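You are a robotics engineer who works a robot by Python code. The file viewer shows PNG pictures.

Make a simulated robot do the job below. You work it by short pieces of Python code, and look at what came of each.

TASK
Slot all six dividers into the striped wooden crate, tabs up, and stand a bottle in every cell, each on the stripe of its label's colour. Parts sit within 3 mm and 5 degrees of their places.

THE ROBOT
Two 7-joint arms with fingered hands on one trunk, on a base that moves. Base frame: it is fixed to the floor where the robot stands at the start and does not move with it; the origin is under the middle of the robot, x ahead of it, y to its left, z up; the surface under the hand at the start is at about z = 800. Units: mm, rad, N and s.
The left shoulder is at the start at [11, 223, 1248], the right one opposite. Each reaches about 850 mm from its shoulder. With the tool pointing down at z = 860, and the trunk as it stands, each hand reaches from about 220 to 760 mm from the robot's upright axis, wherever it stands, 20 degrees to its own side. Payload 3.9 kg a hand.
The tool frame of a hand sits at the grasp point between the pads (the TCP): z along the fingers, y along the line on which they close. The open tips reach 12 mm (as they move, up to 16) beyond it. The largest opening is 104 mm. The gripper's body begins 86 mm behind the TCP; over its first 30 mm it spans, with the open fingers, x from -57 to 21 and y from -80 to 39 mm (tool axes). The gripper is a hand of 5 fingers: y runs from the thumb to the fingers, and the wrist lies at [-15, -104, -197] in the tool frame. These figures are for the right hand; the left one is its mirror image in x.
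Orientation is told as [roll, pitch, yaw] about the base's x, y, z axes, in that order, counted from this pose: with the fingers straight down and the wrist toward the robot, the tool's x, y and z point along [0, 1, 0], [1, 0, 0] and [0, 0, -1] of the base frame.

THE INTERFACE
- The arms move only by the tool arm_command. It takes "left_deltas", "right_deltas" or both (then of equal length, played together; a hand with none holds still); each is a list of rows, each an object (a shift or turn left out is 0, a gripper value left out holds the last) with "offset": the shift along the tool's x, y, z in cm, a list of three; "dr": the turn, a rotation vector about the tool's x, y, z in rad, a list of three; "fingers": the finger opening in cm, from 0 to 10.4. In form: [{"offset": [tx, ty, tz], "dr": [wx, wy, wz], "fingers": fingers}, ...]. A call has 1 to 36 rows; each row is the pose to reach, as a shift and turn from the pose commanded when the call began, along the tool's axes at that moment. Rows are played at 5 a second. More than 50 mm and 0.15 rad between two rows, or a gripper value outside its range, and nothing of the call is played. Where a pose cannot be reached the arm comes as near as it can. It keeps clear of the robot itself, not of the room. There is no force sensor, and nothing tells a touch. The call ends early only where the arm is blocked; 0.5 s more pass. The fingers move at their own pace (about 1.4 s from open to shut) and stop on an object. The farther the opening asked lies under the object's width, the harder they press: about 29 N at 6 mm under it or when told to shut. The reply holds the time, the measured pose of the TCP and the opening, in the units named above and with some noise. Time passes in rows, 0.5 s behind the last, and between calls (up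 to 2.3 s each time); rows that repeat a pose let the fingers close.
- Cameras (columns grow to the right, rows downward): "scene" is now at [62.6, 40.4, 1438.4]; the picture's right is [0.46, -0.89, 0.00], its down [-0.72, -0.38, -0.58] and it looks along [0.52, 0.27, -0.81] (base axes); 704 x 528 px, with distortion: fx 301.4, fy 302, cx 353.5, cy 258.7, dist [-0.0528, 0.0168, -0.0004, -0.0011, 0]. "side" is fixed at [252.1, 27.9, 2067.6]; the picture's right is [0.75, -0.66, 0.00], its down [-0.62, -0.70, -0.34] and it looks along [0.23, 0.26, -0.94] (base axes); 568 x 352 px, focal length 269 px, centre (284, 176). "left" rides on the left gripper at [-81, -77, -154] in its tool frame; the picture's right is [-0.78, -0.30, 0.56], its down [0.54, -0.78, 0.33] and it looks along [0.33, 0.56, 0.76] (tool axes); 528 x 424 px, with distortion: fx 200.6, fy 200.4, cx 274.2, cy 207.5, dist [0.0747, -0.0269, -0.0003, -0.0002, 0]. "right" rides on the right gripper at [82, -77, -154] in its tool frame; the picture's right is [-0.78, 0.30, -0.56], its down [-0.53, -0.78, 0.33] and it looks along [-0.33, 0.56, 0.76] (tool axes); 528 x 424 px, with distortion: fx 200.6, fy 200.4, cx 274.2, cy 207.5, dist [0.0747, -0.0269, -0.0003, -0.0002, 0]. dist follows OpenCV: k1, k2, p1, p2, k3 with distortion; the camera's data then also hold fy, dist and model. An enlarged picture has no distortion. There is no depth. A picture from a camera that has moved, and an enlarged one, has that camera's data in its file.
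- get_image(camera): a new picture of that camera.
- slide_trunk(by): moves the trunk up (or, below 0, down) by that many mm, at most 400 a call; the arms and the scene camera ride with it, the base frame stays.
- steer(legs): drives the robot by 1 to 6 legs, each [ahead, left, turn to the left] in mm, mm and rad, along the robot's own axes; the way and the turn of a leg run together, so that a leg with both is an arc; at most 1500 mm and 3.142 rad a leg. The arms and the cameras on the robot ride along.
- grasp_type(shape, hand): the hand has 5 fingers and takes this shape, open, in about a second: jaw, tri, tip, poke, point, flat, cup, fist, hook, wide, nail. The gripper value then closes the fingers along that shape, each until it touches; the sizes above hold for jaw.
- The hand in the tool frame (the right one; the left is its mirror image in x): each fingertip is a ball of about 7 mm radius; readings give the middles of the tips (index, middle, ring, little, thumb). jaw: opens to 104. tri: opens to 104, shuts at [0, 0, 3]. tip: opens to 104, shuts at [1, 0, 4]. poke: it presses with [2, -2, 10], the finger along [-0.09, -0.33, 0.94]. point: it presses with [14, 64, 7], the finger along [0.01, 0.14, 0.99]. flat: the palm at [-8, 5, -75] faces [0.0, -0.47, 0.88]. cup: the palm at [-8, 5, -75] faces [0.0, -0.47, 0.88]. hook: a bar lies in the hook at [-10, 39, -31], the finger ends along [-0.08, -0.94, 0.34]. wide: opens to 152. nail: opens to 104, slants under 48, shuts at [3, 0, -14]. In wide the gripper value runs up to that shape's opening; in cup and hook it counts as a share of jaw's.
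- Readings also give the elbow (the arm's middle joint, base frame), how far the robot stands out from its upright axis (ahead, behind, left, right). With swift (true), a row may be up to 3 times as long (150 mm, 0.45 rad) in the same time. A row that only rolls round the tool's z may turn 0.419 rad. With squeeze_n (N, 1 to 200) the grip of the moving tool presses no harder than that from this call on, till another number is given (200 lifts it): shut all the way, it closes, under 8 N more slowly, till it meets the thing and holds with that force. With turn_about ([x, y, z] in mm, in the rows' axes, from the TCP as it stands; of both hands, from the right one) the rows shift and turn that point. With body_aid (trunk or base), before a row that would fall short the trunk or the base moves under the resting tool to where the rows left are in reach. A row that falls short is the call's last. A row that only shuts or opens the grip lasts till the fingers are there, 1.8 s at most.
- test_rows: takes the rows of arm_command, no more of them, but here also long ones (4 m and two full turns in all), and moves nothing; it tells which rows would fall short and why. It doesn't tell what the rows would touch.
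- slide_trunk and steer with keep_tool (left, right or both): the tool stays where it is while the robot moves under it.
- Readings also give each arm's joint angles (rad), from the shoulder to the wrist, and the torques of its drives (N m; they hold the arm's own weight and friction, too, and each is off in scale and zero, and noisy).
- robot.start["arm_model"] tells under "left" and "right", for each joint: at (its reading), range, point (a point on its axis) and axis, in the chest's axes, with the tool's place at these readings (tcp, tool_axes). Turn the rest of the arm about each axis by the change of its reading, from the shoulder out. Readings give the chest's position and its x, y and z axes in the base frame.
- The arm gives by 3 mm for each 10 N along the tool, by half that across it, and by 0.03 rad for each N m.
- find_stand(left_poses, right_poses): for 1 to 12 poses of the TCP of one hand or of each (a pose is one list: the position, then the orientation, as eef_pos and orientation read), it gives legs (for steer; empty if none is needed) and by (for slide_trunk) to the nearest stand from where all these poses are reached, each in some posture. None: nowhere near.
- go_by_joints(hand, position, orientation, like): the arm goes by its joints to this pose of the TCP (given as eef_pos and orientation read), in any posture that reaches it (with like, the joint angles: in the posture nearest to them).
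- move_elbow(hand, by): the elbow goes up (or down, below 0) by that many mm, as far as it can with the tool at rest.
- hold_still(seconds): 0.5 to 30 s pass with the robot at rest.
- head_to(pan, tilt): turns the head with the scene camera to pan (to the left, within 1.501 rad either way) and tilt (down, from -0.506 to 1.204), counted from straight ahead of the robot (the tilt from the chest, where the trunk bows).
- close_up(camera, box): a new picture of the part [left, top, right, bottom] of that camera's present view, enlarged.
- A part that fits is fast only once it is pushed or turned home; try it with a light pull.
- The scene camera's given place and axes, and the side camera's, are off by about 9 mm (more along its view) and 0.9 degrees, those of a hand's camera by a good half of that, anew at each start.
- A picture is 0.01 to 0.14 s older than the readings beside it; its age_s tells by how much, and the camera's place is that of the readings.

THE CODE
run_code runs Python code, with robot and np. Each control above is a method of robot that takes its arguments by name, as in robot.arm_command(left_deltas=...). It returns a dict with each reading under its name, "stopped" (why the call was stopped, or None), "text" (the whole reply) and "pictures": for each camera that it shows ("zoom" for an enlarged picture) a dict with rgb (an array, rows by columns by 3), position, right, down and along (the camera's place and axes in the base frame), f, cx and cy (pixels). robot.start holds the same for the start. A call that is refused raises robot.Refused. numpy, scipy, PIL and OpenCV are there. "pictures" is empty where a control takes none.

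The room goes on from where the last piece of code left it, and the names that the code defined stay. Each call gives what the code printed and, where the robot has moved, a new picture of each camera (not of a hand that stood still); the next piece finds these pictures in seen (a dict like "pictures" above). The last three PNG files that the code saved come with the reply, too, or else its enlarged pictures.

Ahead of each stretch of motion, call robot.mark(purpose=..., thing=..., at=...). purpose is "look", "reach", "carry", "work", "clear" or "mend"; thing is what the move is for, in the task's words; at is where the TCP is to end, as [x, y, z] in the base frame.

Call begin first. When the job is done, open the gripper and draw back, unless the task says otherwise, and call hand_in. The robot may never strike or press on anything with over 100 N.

Request:
begin()

```text
The code runs in /workdir/runs/start0.
clock: 0.0
left_eef_pos: [355.6, 487.7, 1050.2]
left_orientation: [0.0, 0.0, 0.0]
left_grip_width: 103.3
left_shape: jaw
left_fingertips: [[-6.9, 58.0, 3.4], [10.5, 58.3, 3.7], [28.1, 59.9, 0.0], [43.9, 56.8, -19.3], [0.3, -58.9, 2.3]]
left_joint angles: [-0.264, 1.066, 0.688, 2.03, 1.171, -1.457, 0.112]
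left_joint torques: [4.49, 9.15, 4.28, 2.57, -0.01, 1.02, -0.05]
left_elbow: [-10.9, 513.2, 1102.3]
right_eef_pos: [367.3, 26.1, 1230.3]
right_orientation: [-0.001, 0.0, -0.001]
right_grip_width: 103.4
right_shape: jaw
right_fingertips: [[6.3, 58.2, 3.0], [-11.6, 58.5, 4.1], [-27.9, 58.9, -0.8], [-42.3, 57.0, -19.3], [0.6, -58.9, 1.7]]
right_joint angles: [2.854, 0.049, -2.234, 1.953, 2.087, -0.85, 1.484]
right_joint torques: [9.18, 4.05, 1.75, -6.47, -0.48, 0.1, -0.06]
right_elbow: [119.3, -223.4, 1561.1]
trunk travel left (down, up): [-362.0, 30.0]
robot x, y, heading: [-3.0, -2.1, 0.003]
stands out: [444.0, 326.0, 586.0, 295.0]
chest position: [-29.1, 2.8, 1248.4]
chest axes: [[1.0, 0.0, -0.0037], [0.0, 1.0, -0.0023], [0.0037, 0.0023, 1.0]]
head pan, tilt: [0.48, 0.946]
at 0 s; pictures: scene, right, left, side
```

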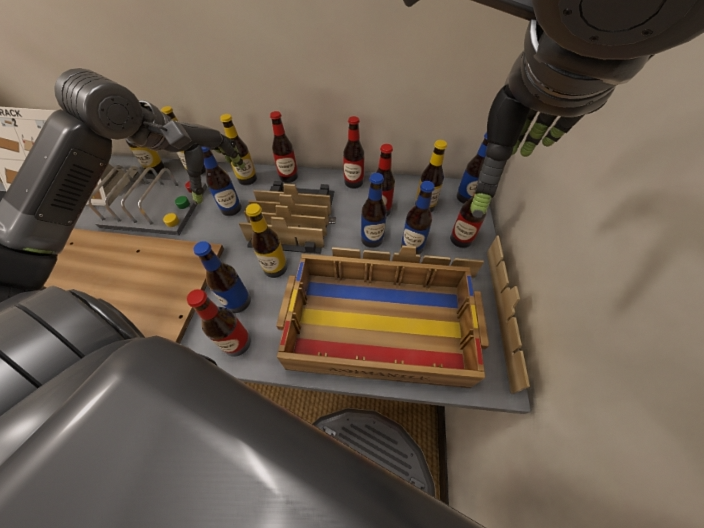

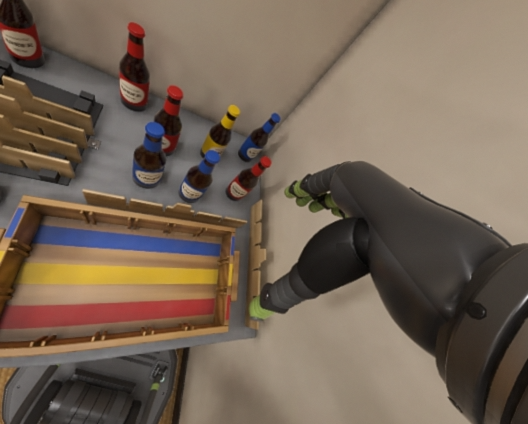

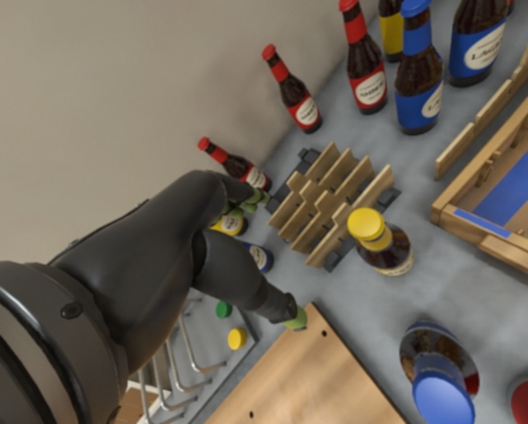

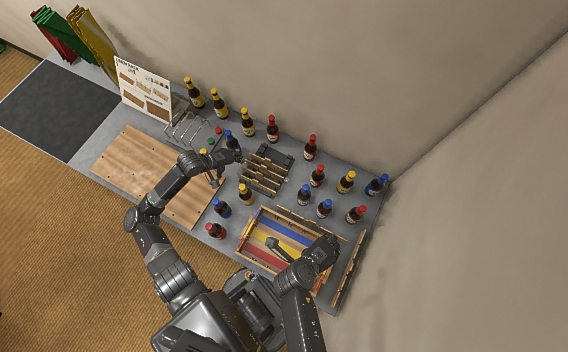

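```python
import json, pprint
print(robot.start.keys())
for k,v in robot.start.items():
    if k not in ('pictures','text'): print(k, v)
for k,v in robot.start['pictures'].items():
    print(k, {a:(b if a!='rgb' else b.shape) for a,b in v.items()})
r=robot.close_up(camera='scene', box=[260,220,540,430])
print(r['text'])
print({a:(b if a!='rgb' else b.shape) for a,b in r['pictures']['zoom'].items()})
r2=robot.close_up(camera='scene', box=[220,160,360,265])
r3=robot.close_up(camera='side', box=[170,70,410,330])
```

```text
dict_keys(['stopped', 'text', 'clock', 'left_eef_pos', 'left_orientation', 'left_grip_width', 'left_shape', 'left_fingertips', 'left_joint angles', 'left_joint torques', 'left_elbow', 'right_eef_pos', 'right_orientation', 'right_grip_width', 'right_shape', 'right_fingertips', 'right_joint angles', 'right_joint torques', 'right_elbow', 'trunk travel left (down, up)', 'robot x, y, heading', 'stands out', 'chest position', 'chest axes', 'head pan, tilt', 'pictures', 'arm_model'])
stopped None
clock 0.0
left_eef_pos [355.6, 487.7, 1050.2]
left_orientation [0.0, 0.0, 0.0]
left_grip_width 103.3
left_shape jaw
left_fingertips [[-6.9, 58.0, 3.4], [10.5, 58.3, 3.7], [28.1, 59.9, 0.0], [43.9, 56.8, -19.3], [0.3, -58.9, 2.3]]
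left_joint angles [-0.264, 1.066, 0.688, 2.03, 1.171, -1.457, 0.112]
left_joint torques [4.49, 9.15, 4.28, 2.57, -0.01, 1.02, -0.05]
left_elbow [-10.9, 513.2, 1102.3]
right_eef_pos [367.3, 26.1, 1230.3]
right_orientation [-0.001, 0.0, -0.001]
right_grip_width 103.4
right_shape jaw
right_fingertips [[6.3, 58.2, 3.0], [-11.6, 58.5, 4.1], [-27.9, 58.9, -0.8], [-42.3, 57.0, -19.3], [0.6, -58.9, 1.7]]
right_joint angles [2.854, 0.049, -2.234, 1.953, 2.087, -0.85, 1.484]
right_joint torques [9.18, 4.05, 1.75, -6.47, -0.48, 0.1, -0.06]
right_elbow [119.3, -223.4, 1561.1]
trunk travel left (down, up) [-362.0, 30.0]
robot x, y, heading [-3.0, -2.1, 0.003]
stands out [444.0, 326.0, 586.0, 295.0]
chest position [-29.1, 2.8, 1248.4]
chest axes [[1.0, 0.0, -0.0037], [0.0, 1.0, -0.0023], [0.0037, 0.0023, 1.0]]
head pan, tilt [0.48, 0.946]
arm_model {'left': {'at': [-0.26389, 1.0657, 0.68801, 2.02947, 1.17181, -1.45718, 0.1117], 'range': [[-1.15192, 2.96706], [-0.40143, 2.56563], [-2.56563, 2.56563], [0.03491, 2.51327], [-2.86234, 2.86234], [-2.00713, 2.00713], [-3.00197, 3.00197]], 'point': [[40.5, 150.7, 1.0], [40.5, 220.2, 1.1], [28.1, 306.3, -44.6], [16.9, 513.3, -144.5], [105.3, 520.8, -100.9], [281.0, 497.6, 3.3], [314.3, 497.7, -40.5]], 'axis': [[0.0, -1.0, -0.0023], [0.9653, 0.0006, -0.2612], [0.1264, -0.8762, 0.4651], [0.4363, -0.372, -0.8193], [-0.8548, 0.1131, -0.5065], [-0.0895, -0.9935, -0.0707], [-0.6048, -0.0022, 0.7964]], 'slides': [False, False, False, False, False, False, False], 'tcp': [386.2, 483.2, -193.6], 'tool_axes': [[0.0007, 1.0, 0.0033], [1.0, -0.0007, 0.0037], [0.0037, 0.0033, -1.0]]}, 'right': {'at': [2.85326, 0.04922, -2.23437, 1.95267, 2.08794, -0.84928, 1.48301], 'range': [[-1.15192, 2.96706], [-0.40143, 2.56563], [-2.56563, 2.56563], [0.03491, 2.51327],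 [-2.86234, 2.86234], [-2.00713, 2.00713], [-3.00197, 3.00197]], 'point': [[40.5, -156.4, 0.3], [40.5, -225.9, 0.1], [68.5, -231.0, 94.2], [145.7, -227.0, 311.0], [199.2, -149.6, 281.0], [292.2, 4.6, 181.6], [325.5, 4.7, 137.8]], 'axis': [[0.0, -1.0, -0.0023], [0.9586, 0.0007, -0.2847], [0.2843, -0.0514, 0.9573], [-0.7465, 0.6147, 0.2547], [0.4522, 0.7496, -0.4834], [0.7933, -0.0904, 0.6021], [0.6047, 0.0028, -0.7964]], 'slides': [False, False, False, False, False, False, False], 'tcp': [397.4, 20.3, -15.2], 'tool_axes': [[0.0005, 1.0, 0.0039], [1.0, -0.0005, 0.0037], [0.0037, 0.0039, -1.0]]}}
scene {'position': array([  62.6,   40.4, 1438.4]), 'right': array([ 4.625e-01, -8.866e-01,  3.000e-04]), 'down': array([-0.7214, -0.3765, -0.5812]), 'along': array([ 0.5155,  0.2686, -0.8137]), 'f': 301.4, 'cx': 353.5, 'cy': 258.7, 'fy': 302.0, 'dist': array([-0.0528,  0.0168, -0.0004, -0.0011,  0.    ]), 'model': 'radial', 'age_s': 0.027, 'rgb': (528, 704, 3)}
right {'position': array([ 290.9,  107.9, 1384.4]), 'right': array([ 0.2944, -0.7751,  0.559 ]), 'down': array([-0.7769, -0.5348, -0.3323]), 'along': array([ 0.5565, -0.3364, -0.7597]), 'f': 200.6, 'cx': 274.2, 'cy': 207.5, 'fy': 200.4, 'dist': array([ 0.0747, -0.0269, -0.0003, -0.0002,  0.    ]), 'model': 'radial', 'age_s': 0.034, 'rgb': (424, 528, 3)}
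left {'position': array([ 277.8,  406.4, 1204.3]), 'right': array([-0.2956, -0.7763, -0.5567]), 'down': array([-0.7768,  0.5345, -0.3329]), 'along': array([ 0.556 ,  0.3341, -0.7611]), 'f': 200.6, 'cx': 274.2, 'cy': 207.5, 'fy': 200.4, 'dist': array([ 0.0747, -0.0269, -0.0003, -0.0002,  0.    ]), 'model': 'radial', 'age_s': 0.03, 'rgb': (424, 528, 3)}
side {'position': array([ 252.1,   27.9, 2067.6]), 'right': array([ 0.7496, -0.6618,  0.    ]), 'down': array([-0.6216, -0.704 , -0.3436]), 'along': array([ 0.2274,  0.2576, -0.9391]), 'f': 269.3, 'cx': 284.0, 'cy': 176.0, 'age_s': 0.082, 'rgb': (352, 568, 3)}
2.43 times; it has an f, cx and cy of its own
{'position': array([  62.6,   40.4, 1438.4]), 'right': array([ 4.625e-01, -8.866e-01,  3.000e-04]), 'down': array([-0.7214, -0.3765, -0.5812]), 'along': array([ 0.5155,  0.2686, -0.8137]), 'f': 731.8, 'cx': 233.2, 'cy': 95.6, 'age_s': 0.027, 'rgb': (525, 704, 3)}
at 0 s; pictures: 002_zoom.png, 003_zoom.png, 004_zoom.png
```

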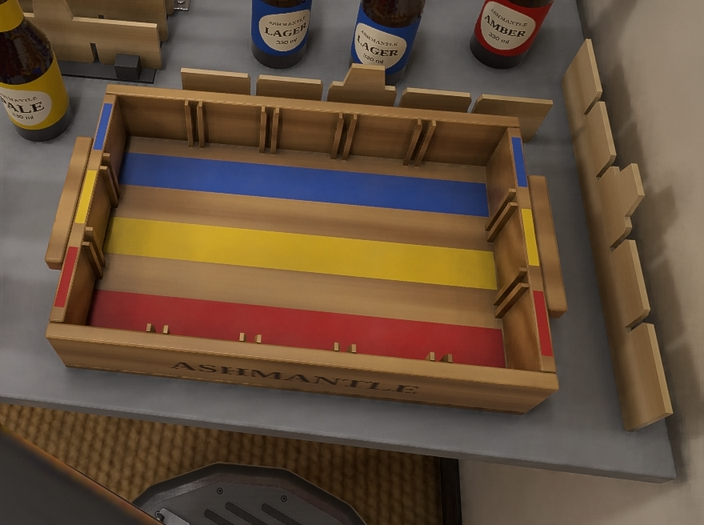

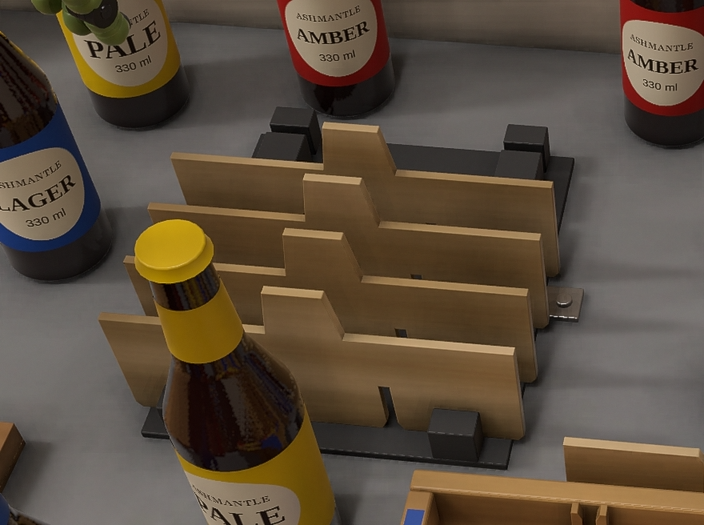

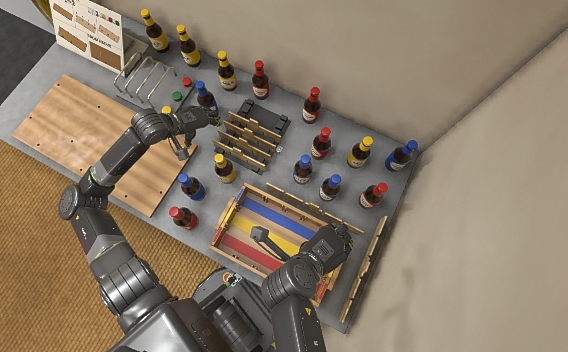

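```python
import cv2
from PIL import Image
np.set_printoptions(precision=1, suppress=True, linewidth=160)
def Kd(c):
    K=np.array([[c['f'],0,c['cx']],[0,c.get('fy',c['f']),c['cy']],[0,0,1.]])
    d=np.array(c['dist'],float) if 'dist' in c and c['dist'] is not None else np.zeros(5)
    return K,d
def Rc(c): return np.array([c['right'],c['down'],c['along']],float)
def ray(c,u,v):
    K,d=Kd(c)
    p=cv2.undistortPointsIter(np.array([[[u,v]]],float),K,d,None,None,(cv2.TERM_CRITERIA_COUNT|cv2.TERM_CRITERIA_EPS,50,1e-9))[0,0]
    r=Rc(c).T@np.array([p[0],p[1],1.]); return np.array(c['position'],float), r/np.linalg.norm(r)
def onz(c,u,v,z):
    o,r=ray(c,u,v); return o+r*(z-o[2])/r[2]
def proj(c,P):
    P=np.atleast_2d(np.array(P,float)); K,d=Kd(c)
    q=(P-np.array(c['position']))@Rc(c).T
    return cv2.projectPoints(q,np.zeros(3),np.zeros(3),K,d)[0][:,0,:]
def tri(obs):
    A=np.zeros((3,3));b=np.zeros(3); rs=[]
    for c,u,v in obs:
        o,r=ray(c,u,v); M=np.eye(3)-np.outer(r,r); A+=M;b+=M@o; rs.append((o,M))
    P=np.linalg.solve(A,b)
    return P,[round(float(np.linalg.norm(M@(P-o))),1) for o,M in rs]
Z={}
def zoom(name,cam,box,save=True):
    r=robot.close_up(camera=cam,box=list(box)); c=r['pictures']['zoom']; Z[name]=c
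    if save: Image.fromarray(c['rgb']).save(name+'.png')
    return c
S0=robot.start['pictures']
zoom('a1','scene',[430,230,560,400]);zoom('a2','scene',[320,230,500,300]);zoom('a3','right',[160,160,320,360])
for k in Z: print(k,Z[k]['rgb'].shape,Z[k]['f'])
```

```text
a1 (525, 704, 3) 903.8
a2 (525, 704, 3) 1164.6
a3 (425, 528, 3) 437.4
at 0 s; pictures: a1.png, a2.png, a3.png
```

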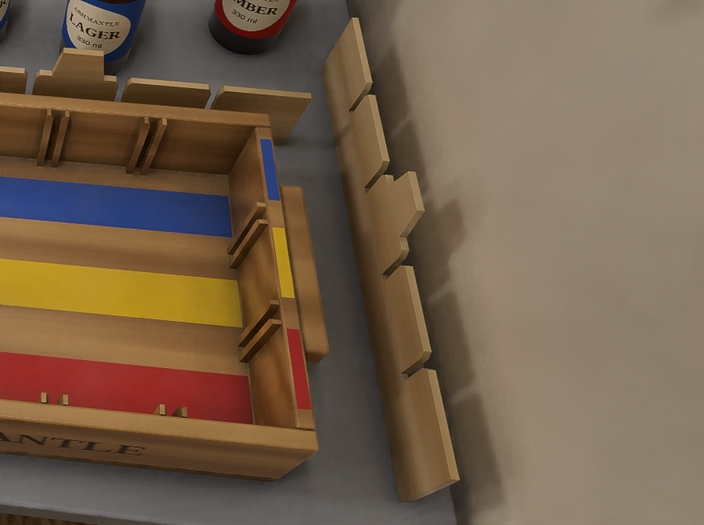

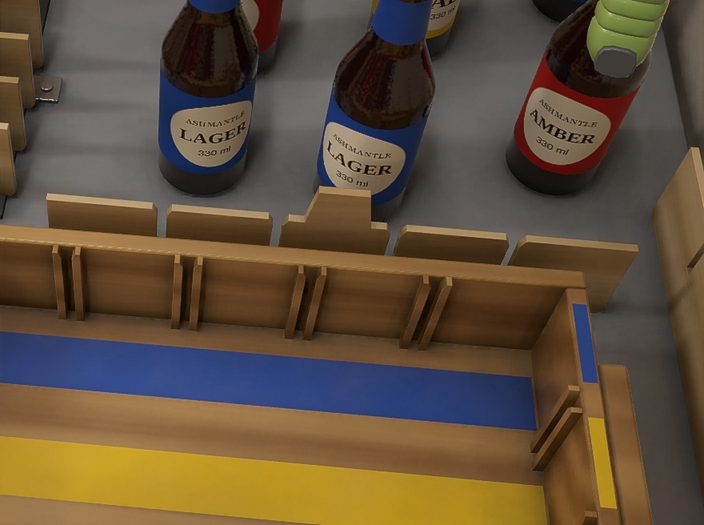

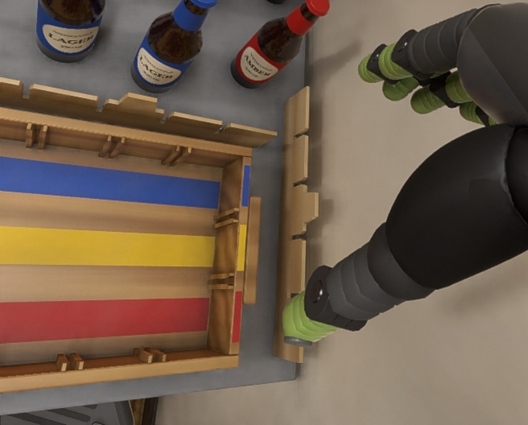

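```python
import time
t=time.time()
zoom('b1','scene',[270,240,390,330]);zoom('b2','scene',[270,310,390,400]);zoom('b3','scene',[400,310,520,400])
print(time.time()-t)
for k in ['b1','b2','b3']: print({a:(b if a!='rgb' else b.shape) for a,b in Z[k].items()})
```

```text
3.7179975509643555
{'position': array([  62.6,   40.4, 1438.4]), 'right': array([ 0.5, -0.9,  0. ]), 'down': array([-0.7, -0.4, -0.6]), 'along': array([ 0.5,  0.3, -0.8]), 'f': 1749.6, 'cx': 489.2, 'cy': 108.7, 'age_s': 0.027, 'rgb': (525, 704, 3)}
{'position': array([  62.6,   40.4, 1438.4]), 'right': array([ 0.5, -0.9,  0. ]), 'down': array([-0.7, -0.4, -0.6]), 'along': array([ 0.5,  0.3, -0.8]), 'f': 1723.1, 'cx': 487.8, 'cy': -293.2, 'age_s': 0.027, 'rgb': (525, 704, 3)}
{'position': array([  62.6,   40.4, 1438.4]), 'right': array([ 0.5, -0.9,  0. ]), 'down': array([-0.7, -0.4, -0.6]), 'along': array([ 0.5,  0.3, -0.8]), 'f': 1692.7, 'cx': -259.6, 'cy': -288.6, 'age_s': 0.027, 'rgb': (525, 704, 3)}
at 0 s; pictures: b1.png, b2.png, b3.png
```

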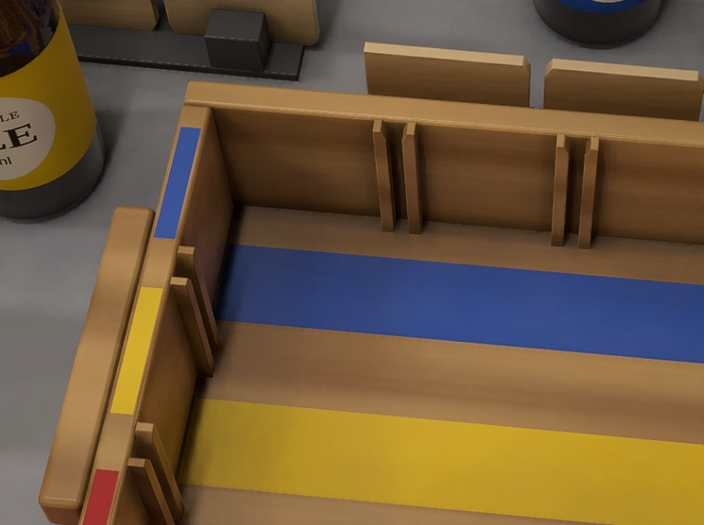

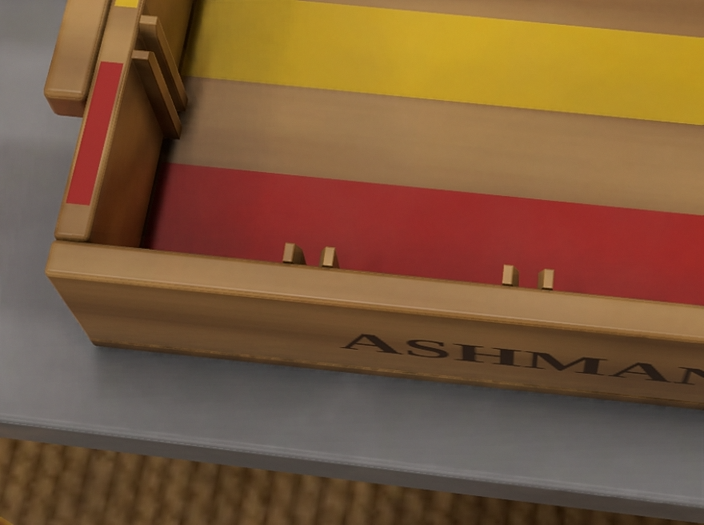

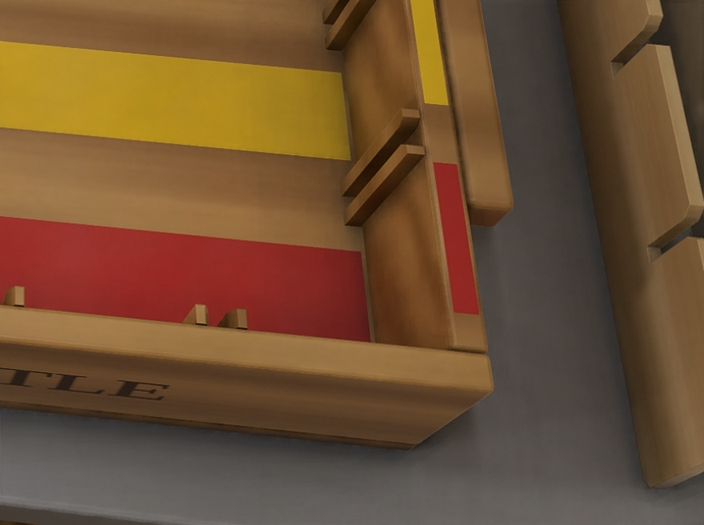

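```python
def tiles(cam,box,zf=5.5):
    W,H={'scene':(704,528),'side':(568,352),'left':(528,424),'right':(528,424)}[cam]
    w,h=W/zf,H/zf
    nx=max(1,int(np.ceil((box[2]-box[0])/(w*0.88)))); ny=max(1,int(np.ceil((box[3]-box[1])/(h*0.88))))
    out=[]
    for j in range(ny):
        for i in range(nx):
            x0=box[0]+((box[2]-box[0]-w)*i/(nx-1) if nx>1 else (box[2]-box[0]-w)/2)
            y0=box[1]+((box[3]-box[1]-h)*j/(ny-1) if ny>1 else (box[3]-box[1]-h)/2)
            x0=min(max(x0,0),W-w); y0=min(max(y0,0),H-h)
            out.append(robot.close_up(camera=cam,box=[int(round(x0)),int(round(y0)),int(round(x0+w)),int(round(y0+h))])['pictures']['zoom'])
    return out
def mosaic(ts,f=None):
    f=f or float(np.median([t['f'] for t in ts]))
    xs=[];ys=[]
    for t in ts:
        H,W=t['rgb'].shape[:2]
        xs+=[(-t['cx'])/t['f'],(W-1-t['cx'])/t['f']]; ys+=[(-t['cy'])/t['f'],(H-1-t['cy'])/t['f']]
    cx=-min(xs)*f; cy=-min(ys)*f; W=int((max(xs)-min(xs))*f)+1; H=int((max(ys)-min(ys))*f)+1
    acc=np.zeros((H,W,3),np.float32); wt=np.zeros((H,W),np.float32)
    for t in ts:
        s=f/t['f']; M=np.array([[s,0,cx-s*t['cx']],[0,s,cy-s*t['cy']]])
        h,w=t['rgb'].shape[:2]
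        ww=np.minimum(np.minimum(np.arange(w),np.arange(w)[::-1])[None,:],np.minimum(np.arange(h),np.arange(h)[::-1])[:,None]).astype(np.float32)
        ww=np.clip(ww-1,0,None)**2
        a=cv2.warpAffine(t['rgb'].astype(np.float32),M,(W,H),flags=cv2.INTER_LINEAR); b=cv2.warpAffine(ww,M,(W,H),flags=cv2.INTER_LINEAR)
        acc+=a*b[...,None]; wt+=b
    rgb=(acc/np.maximum(wt,1e-6)[...,None]).clip(0,255).astype(np.uint8)
    c={k:np.array(ts[0][k],float) for k in ('position','right','down','along')}
    c.update(f=f,cx=cx,cy=cy,rgb=rgb); return c
t=time.time()
M={}
M['s0']=mosaic(tiles('scene',[90,90,560,420]))
print(time.time()-t, M['s0']['rgb'].shape)
Image.fromarray(M['s0']['rgb']).save('s0.png')
```

```text
20.967508792877197 (1805, 2572, 3)
at 0 s; pictures: none, as the robot has not moved
```

```python
t=time.time()
M['r0']=mosaic(tiles('right',[0,10,300,370],5))
print(time.time()-t)
M['l0']=mosaic(tiles('left',[190,0,528,424],4))
M['d0']=mosaic(tiles('side',[170,65,400,325],5.5))
print(time.time()-t)
for k in ['r0','l0','d0']:
    Image.fromarray(M[k]['rgb']).save(k+'.png'); print(k,M[k]['rgb'].shape,M[k]['f'])
```

```text
13.85213303565979
32.506670236587524
r0 (1838, 1543, 3) 1026.85
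l0 (1732, 1385, 3) 823.1
d0 (1432, 1266, 3) 1481.3
at 0 s; pictures: r0.png, l0.png, d0.png
```

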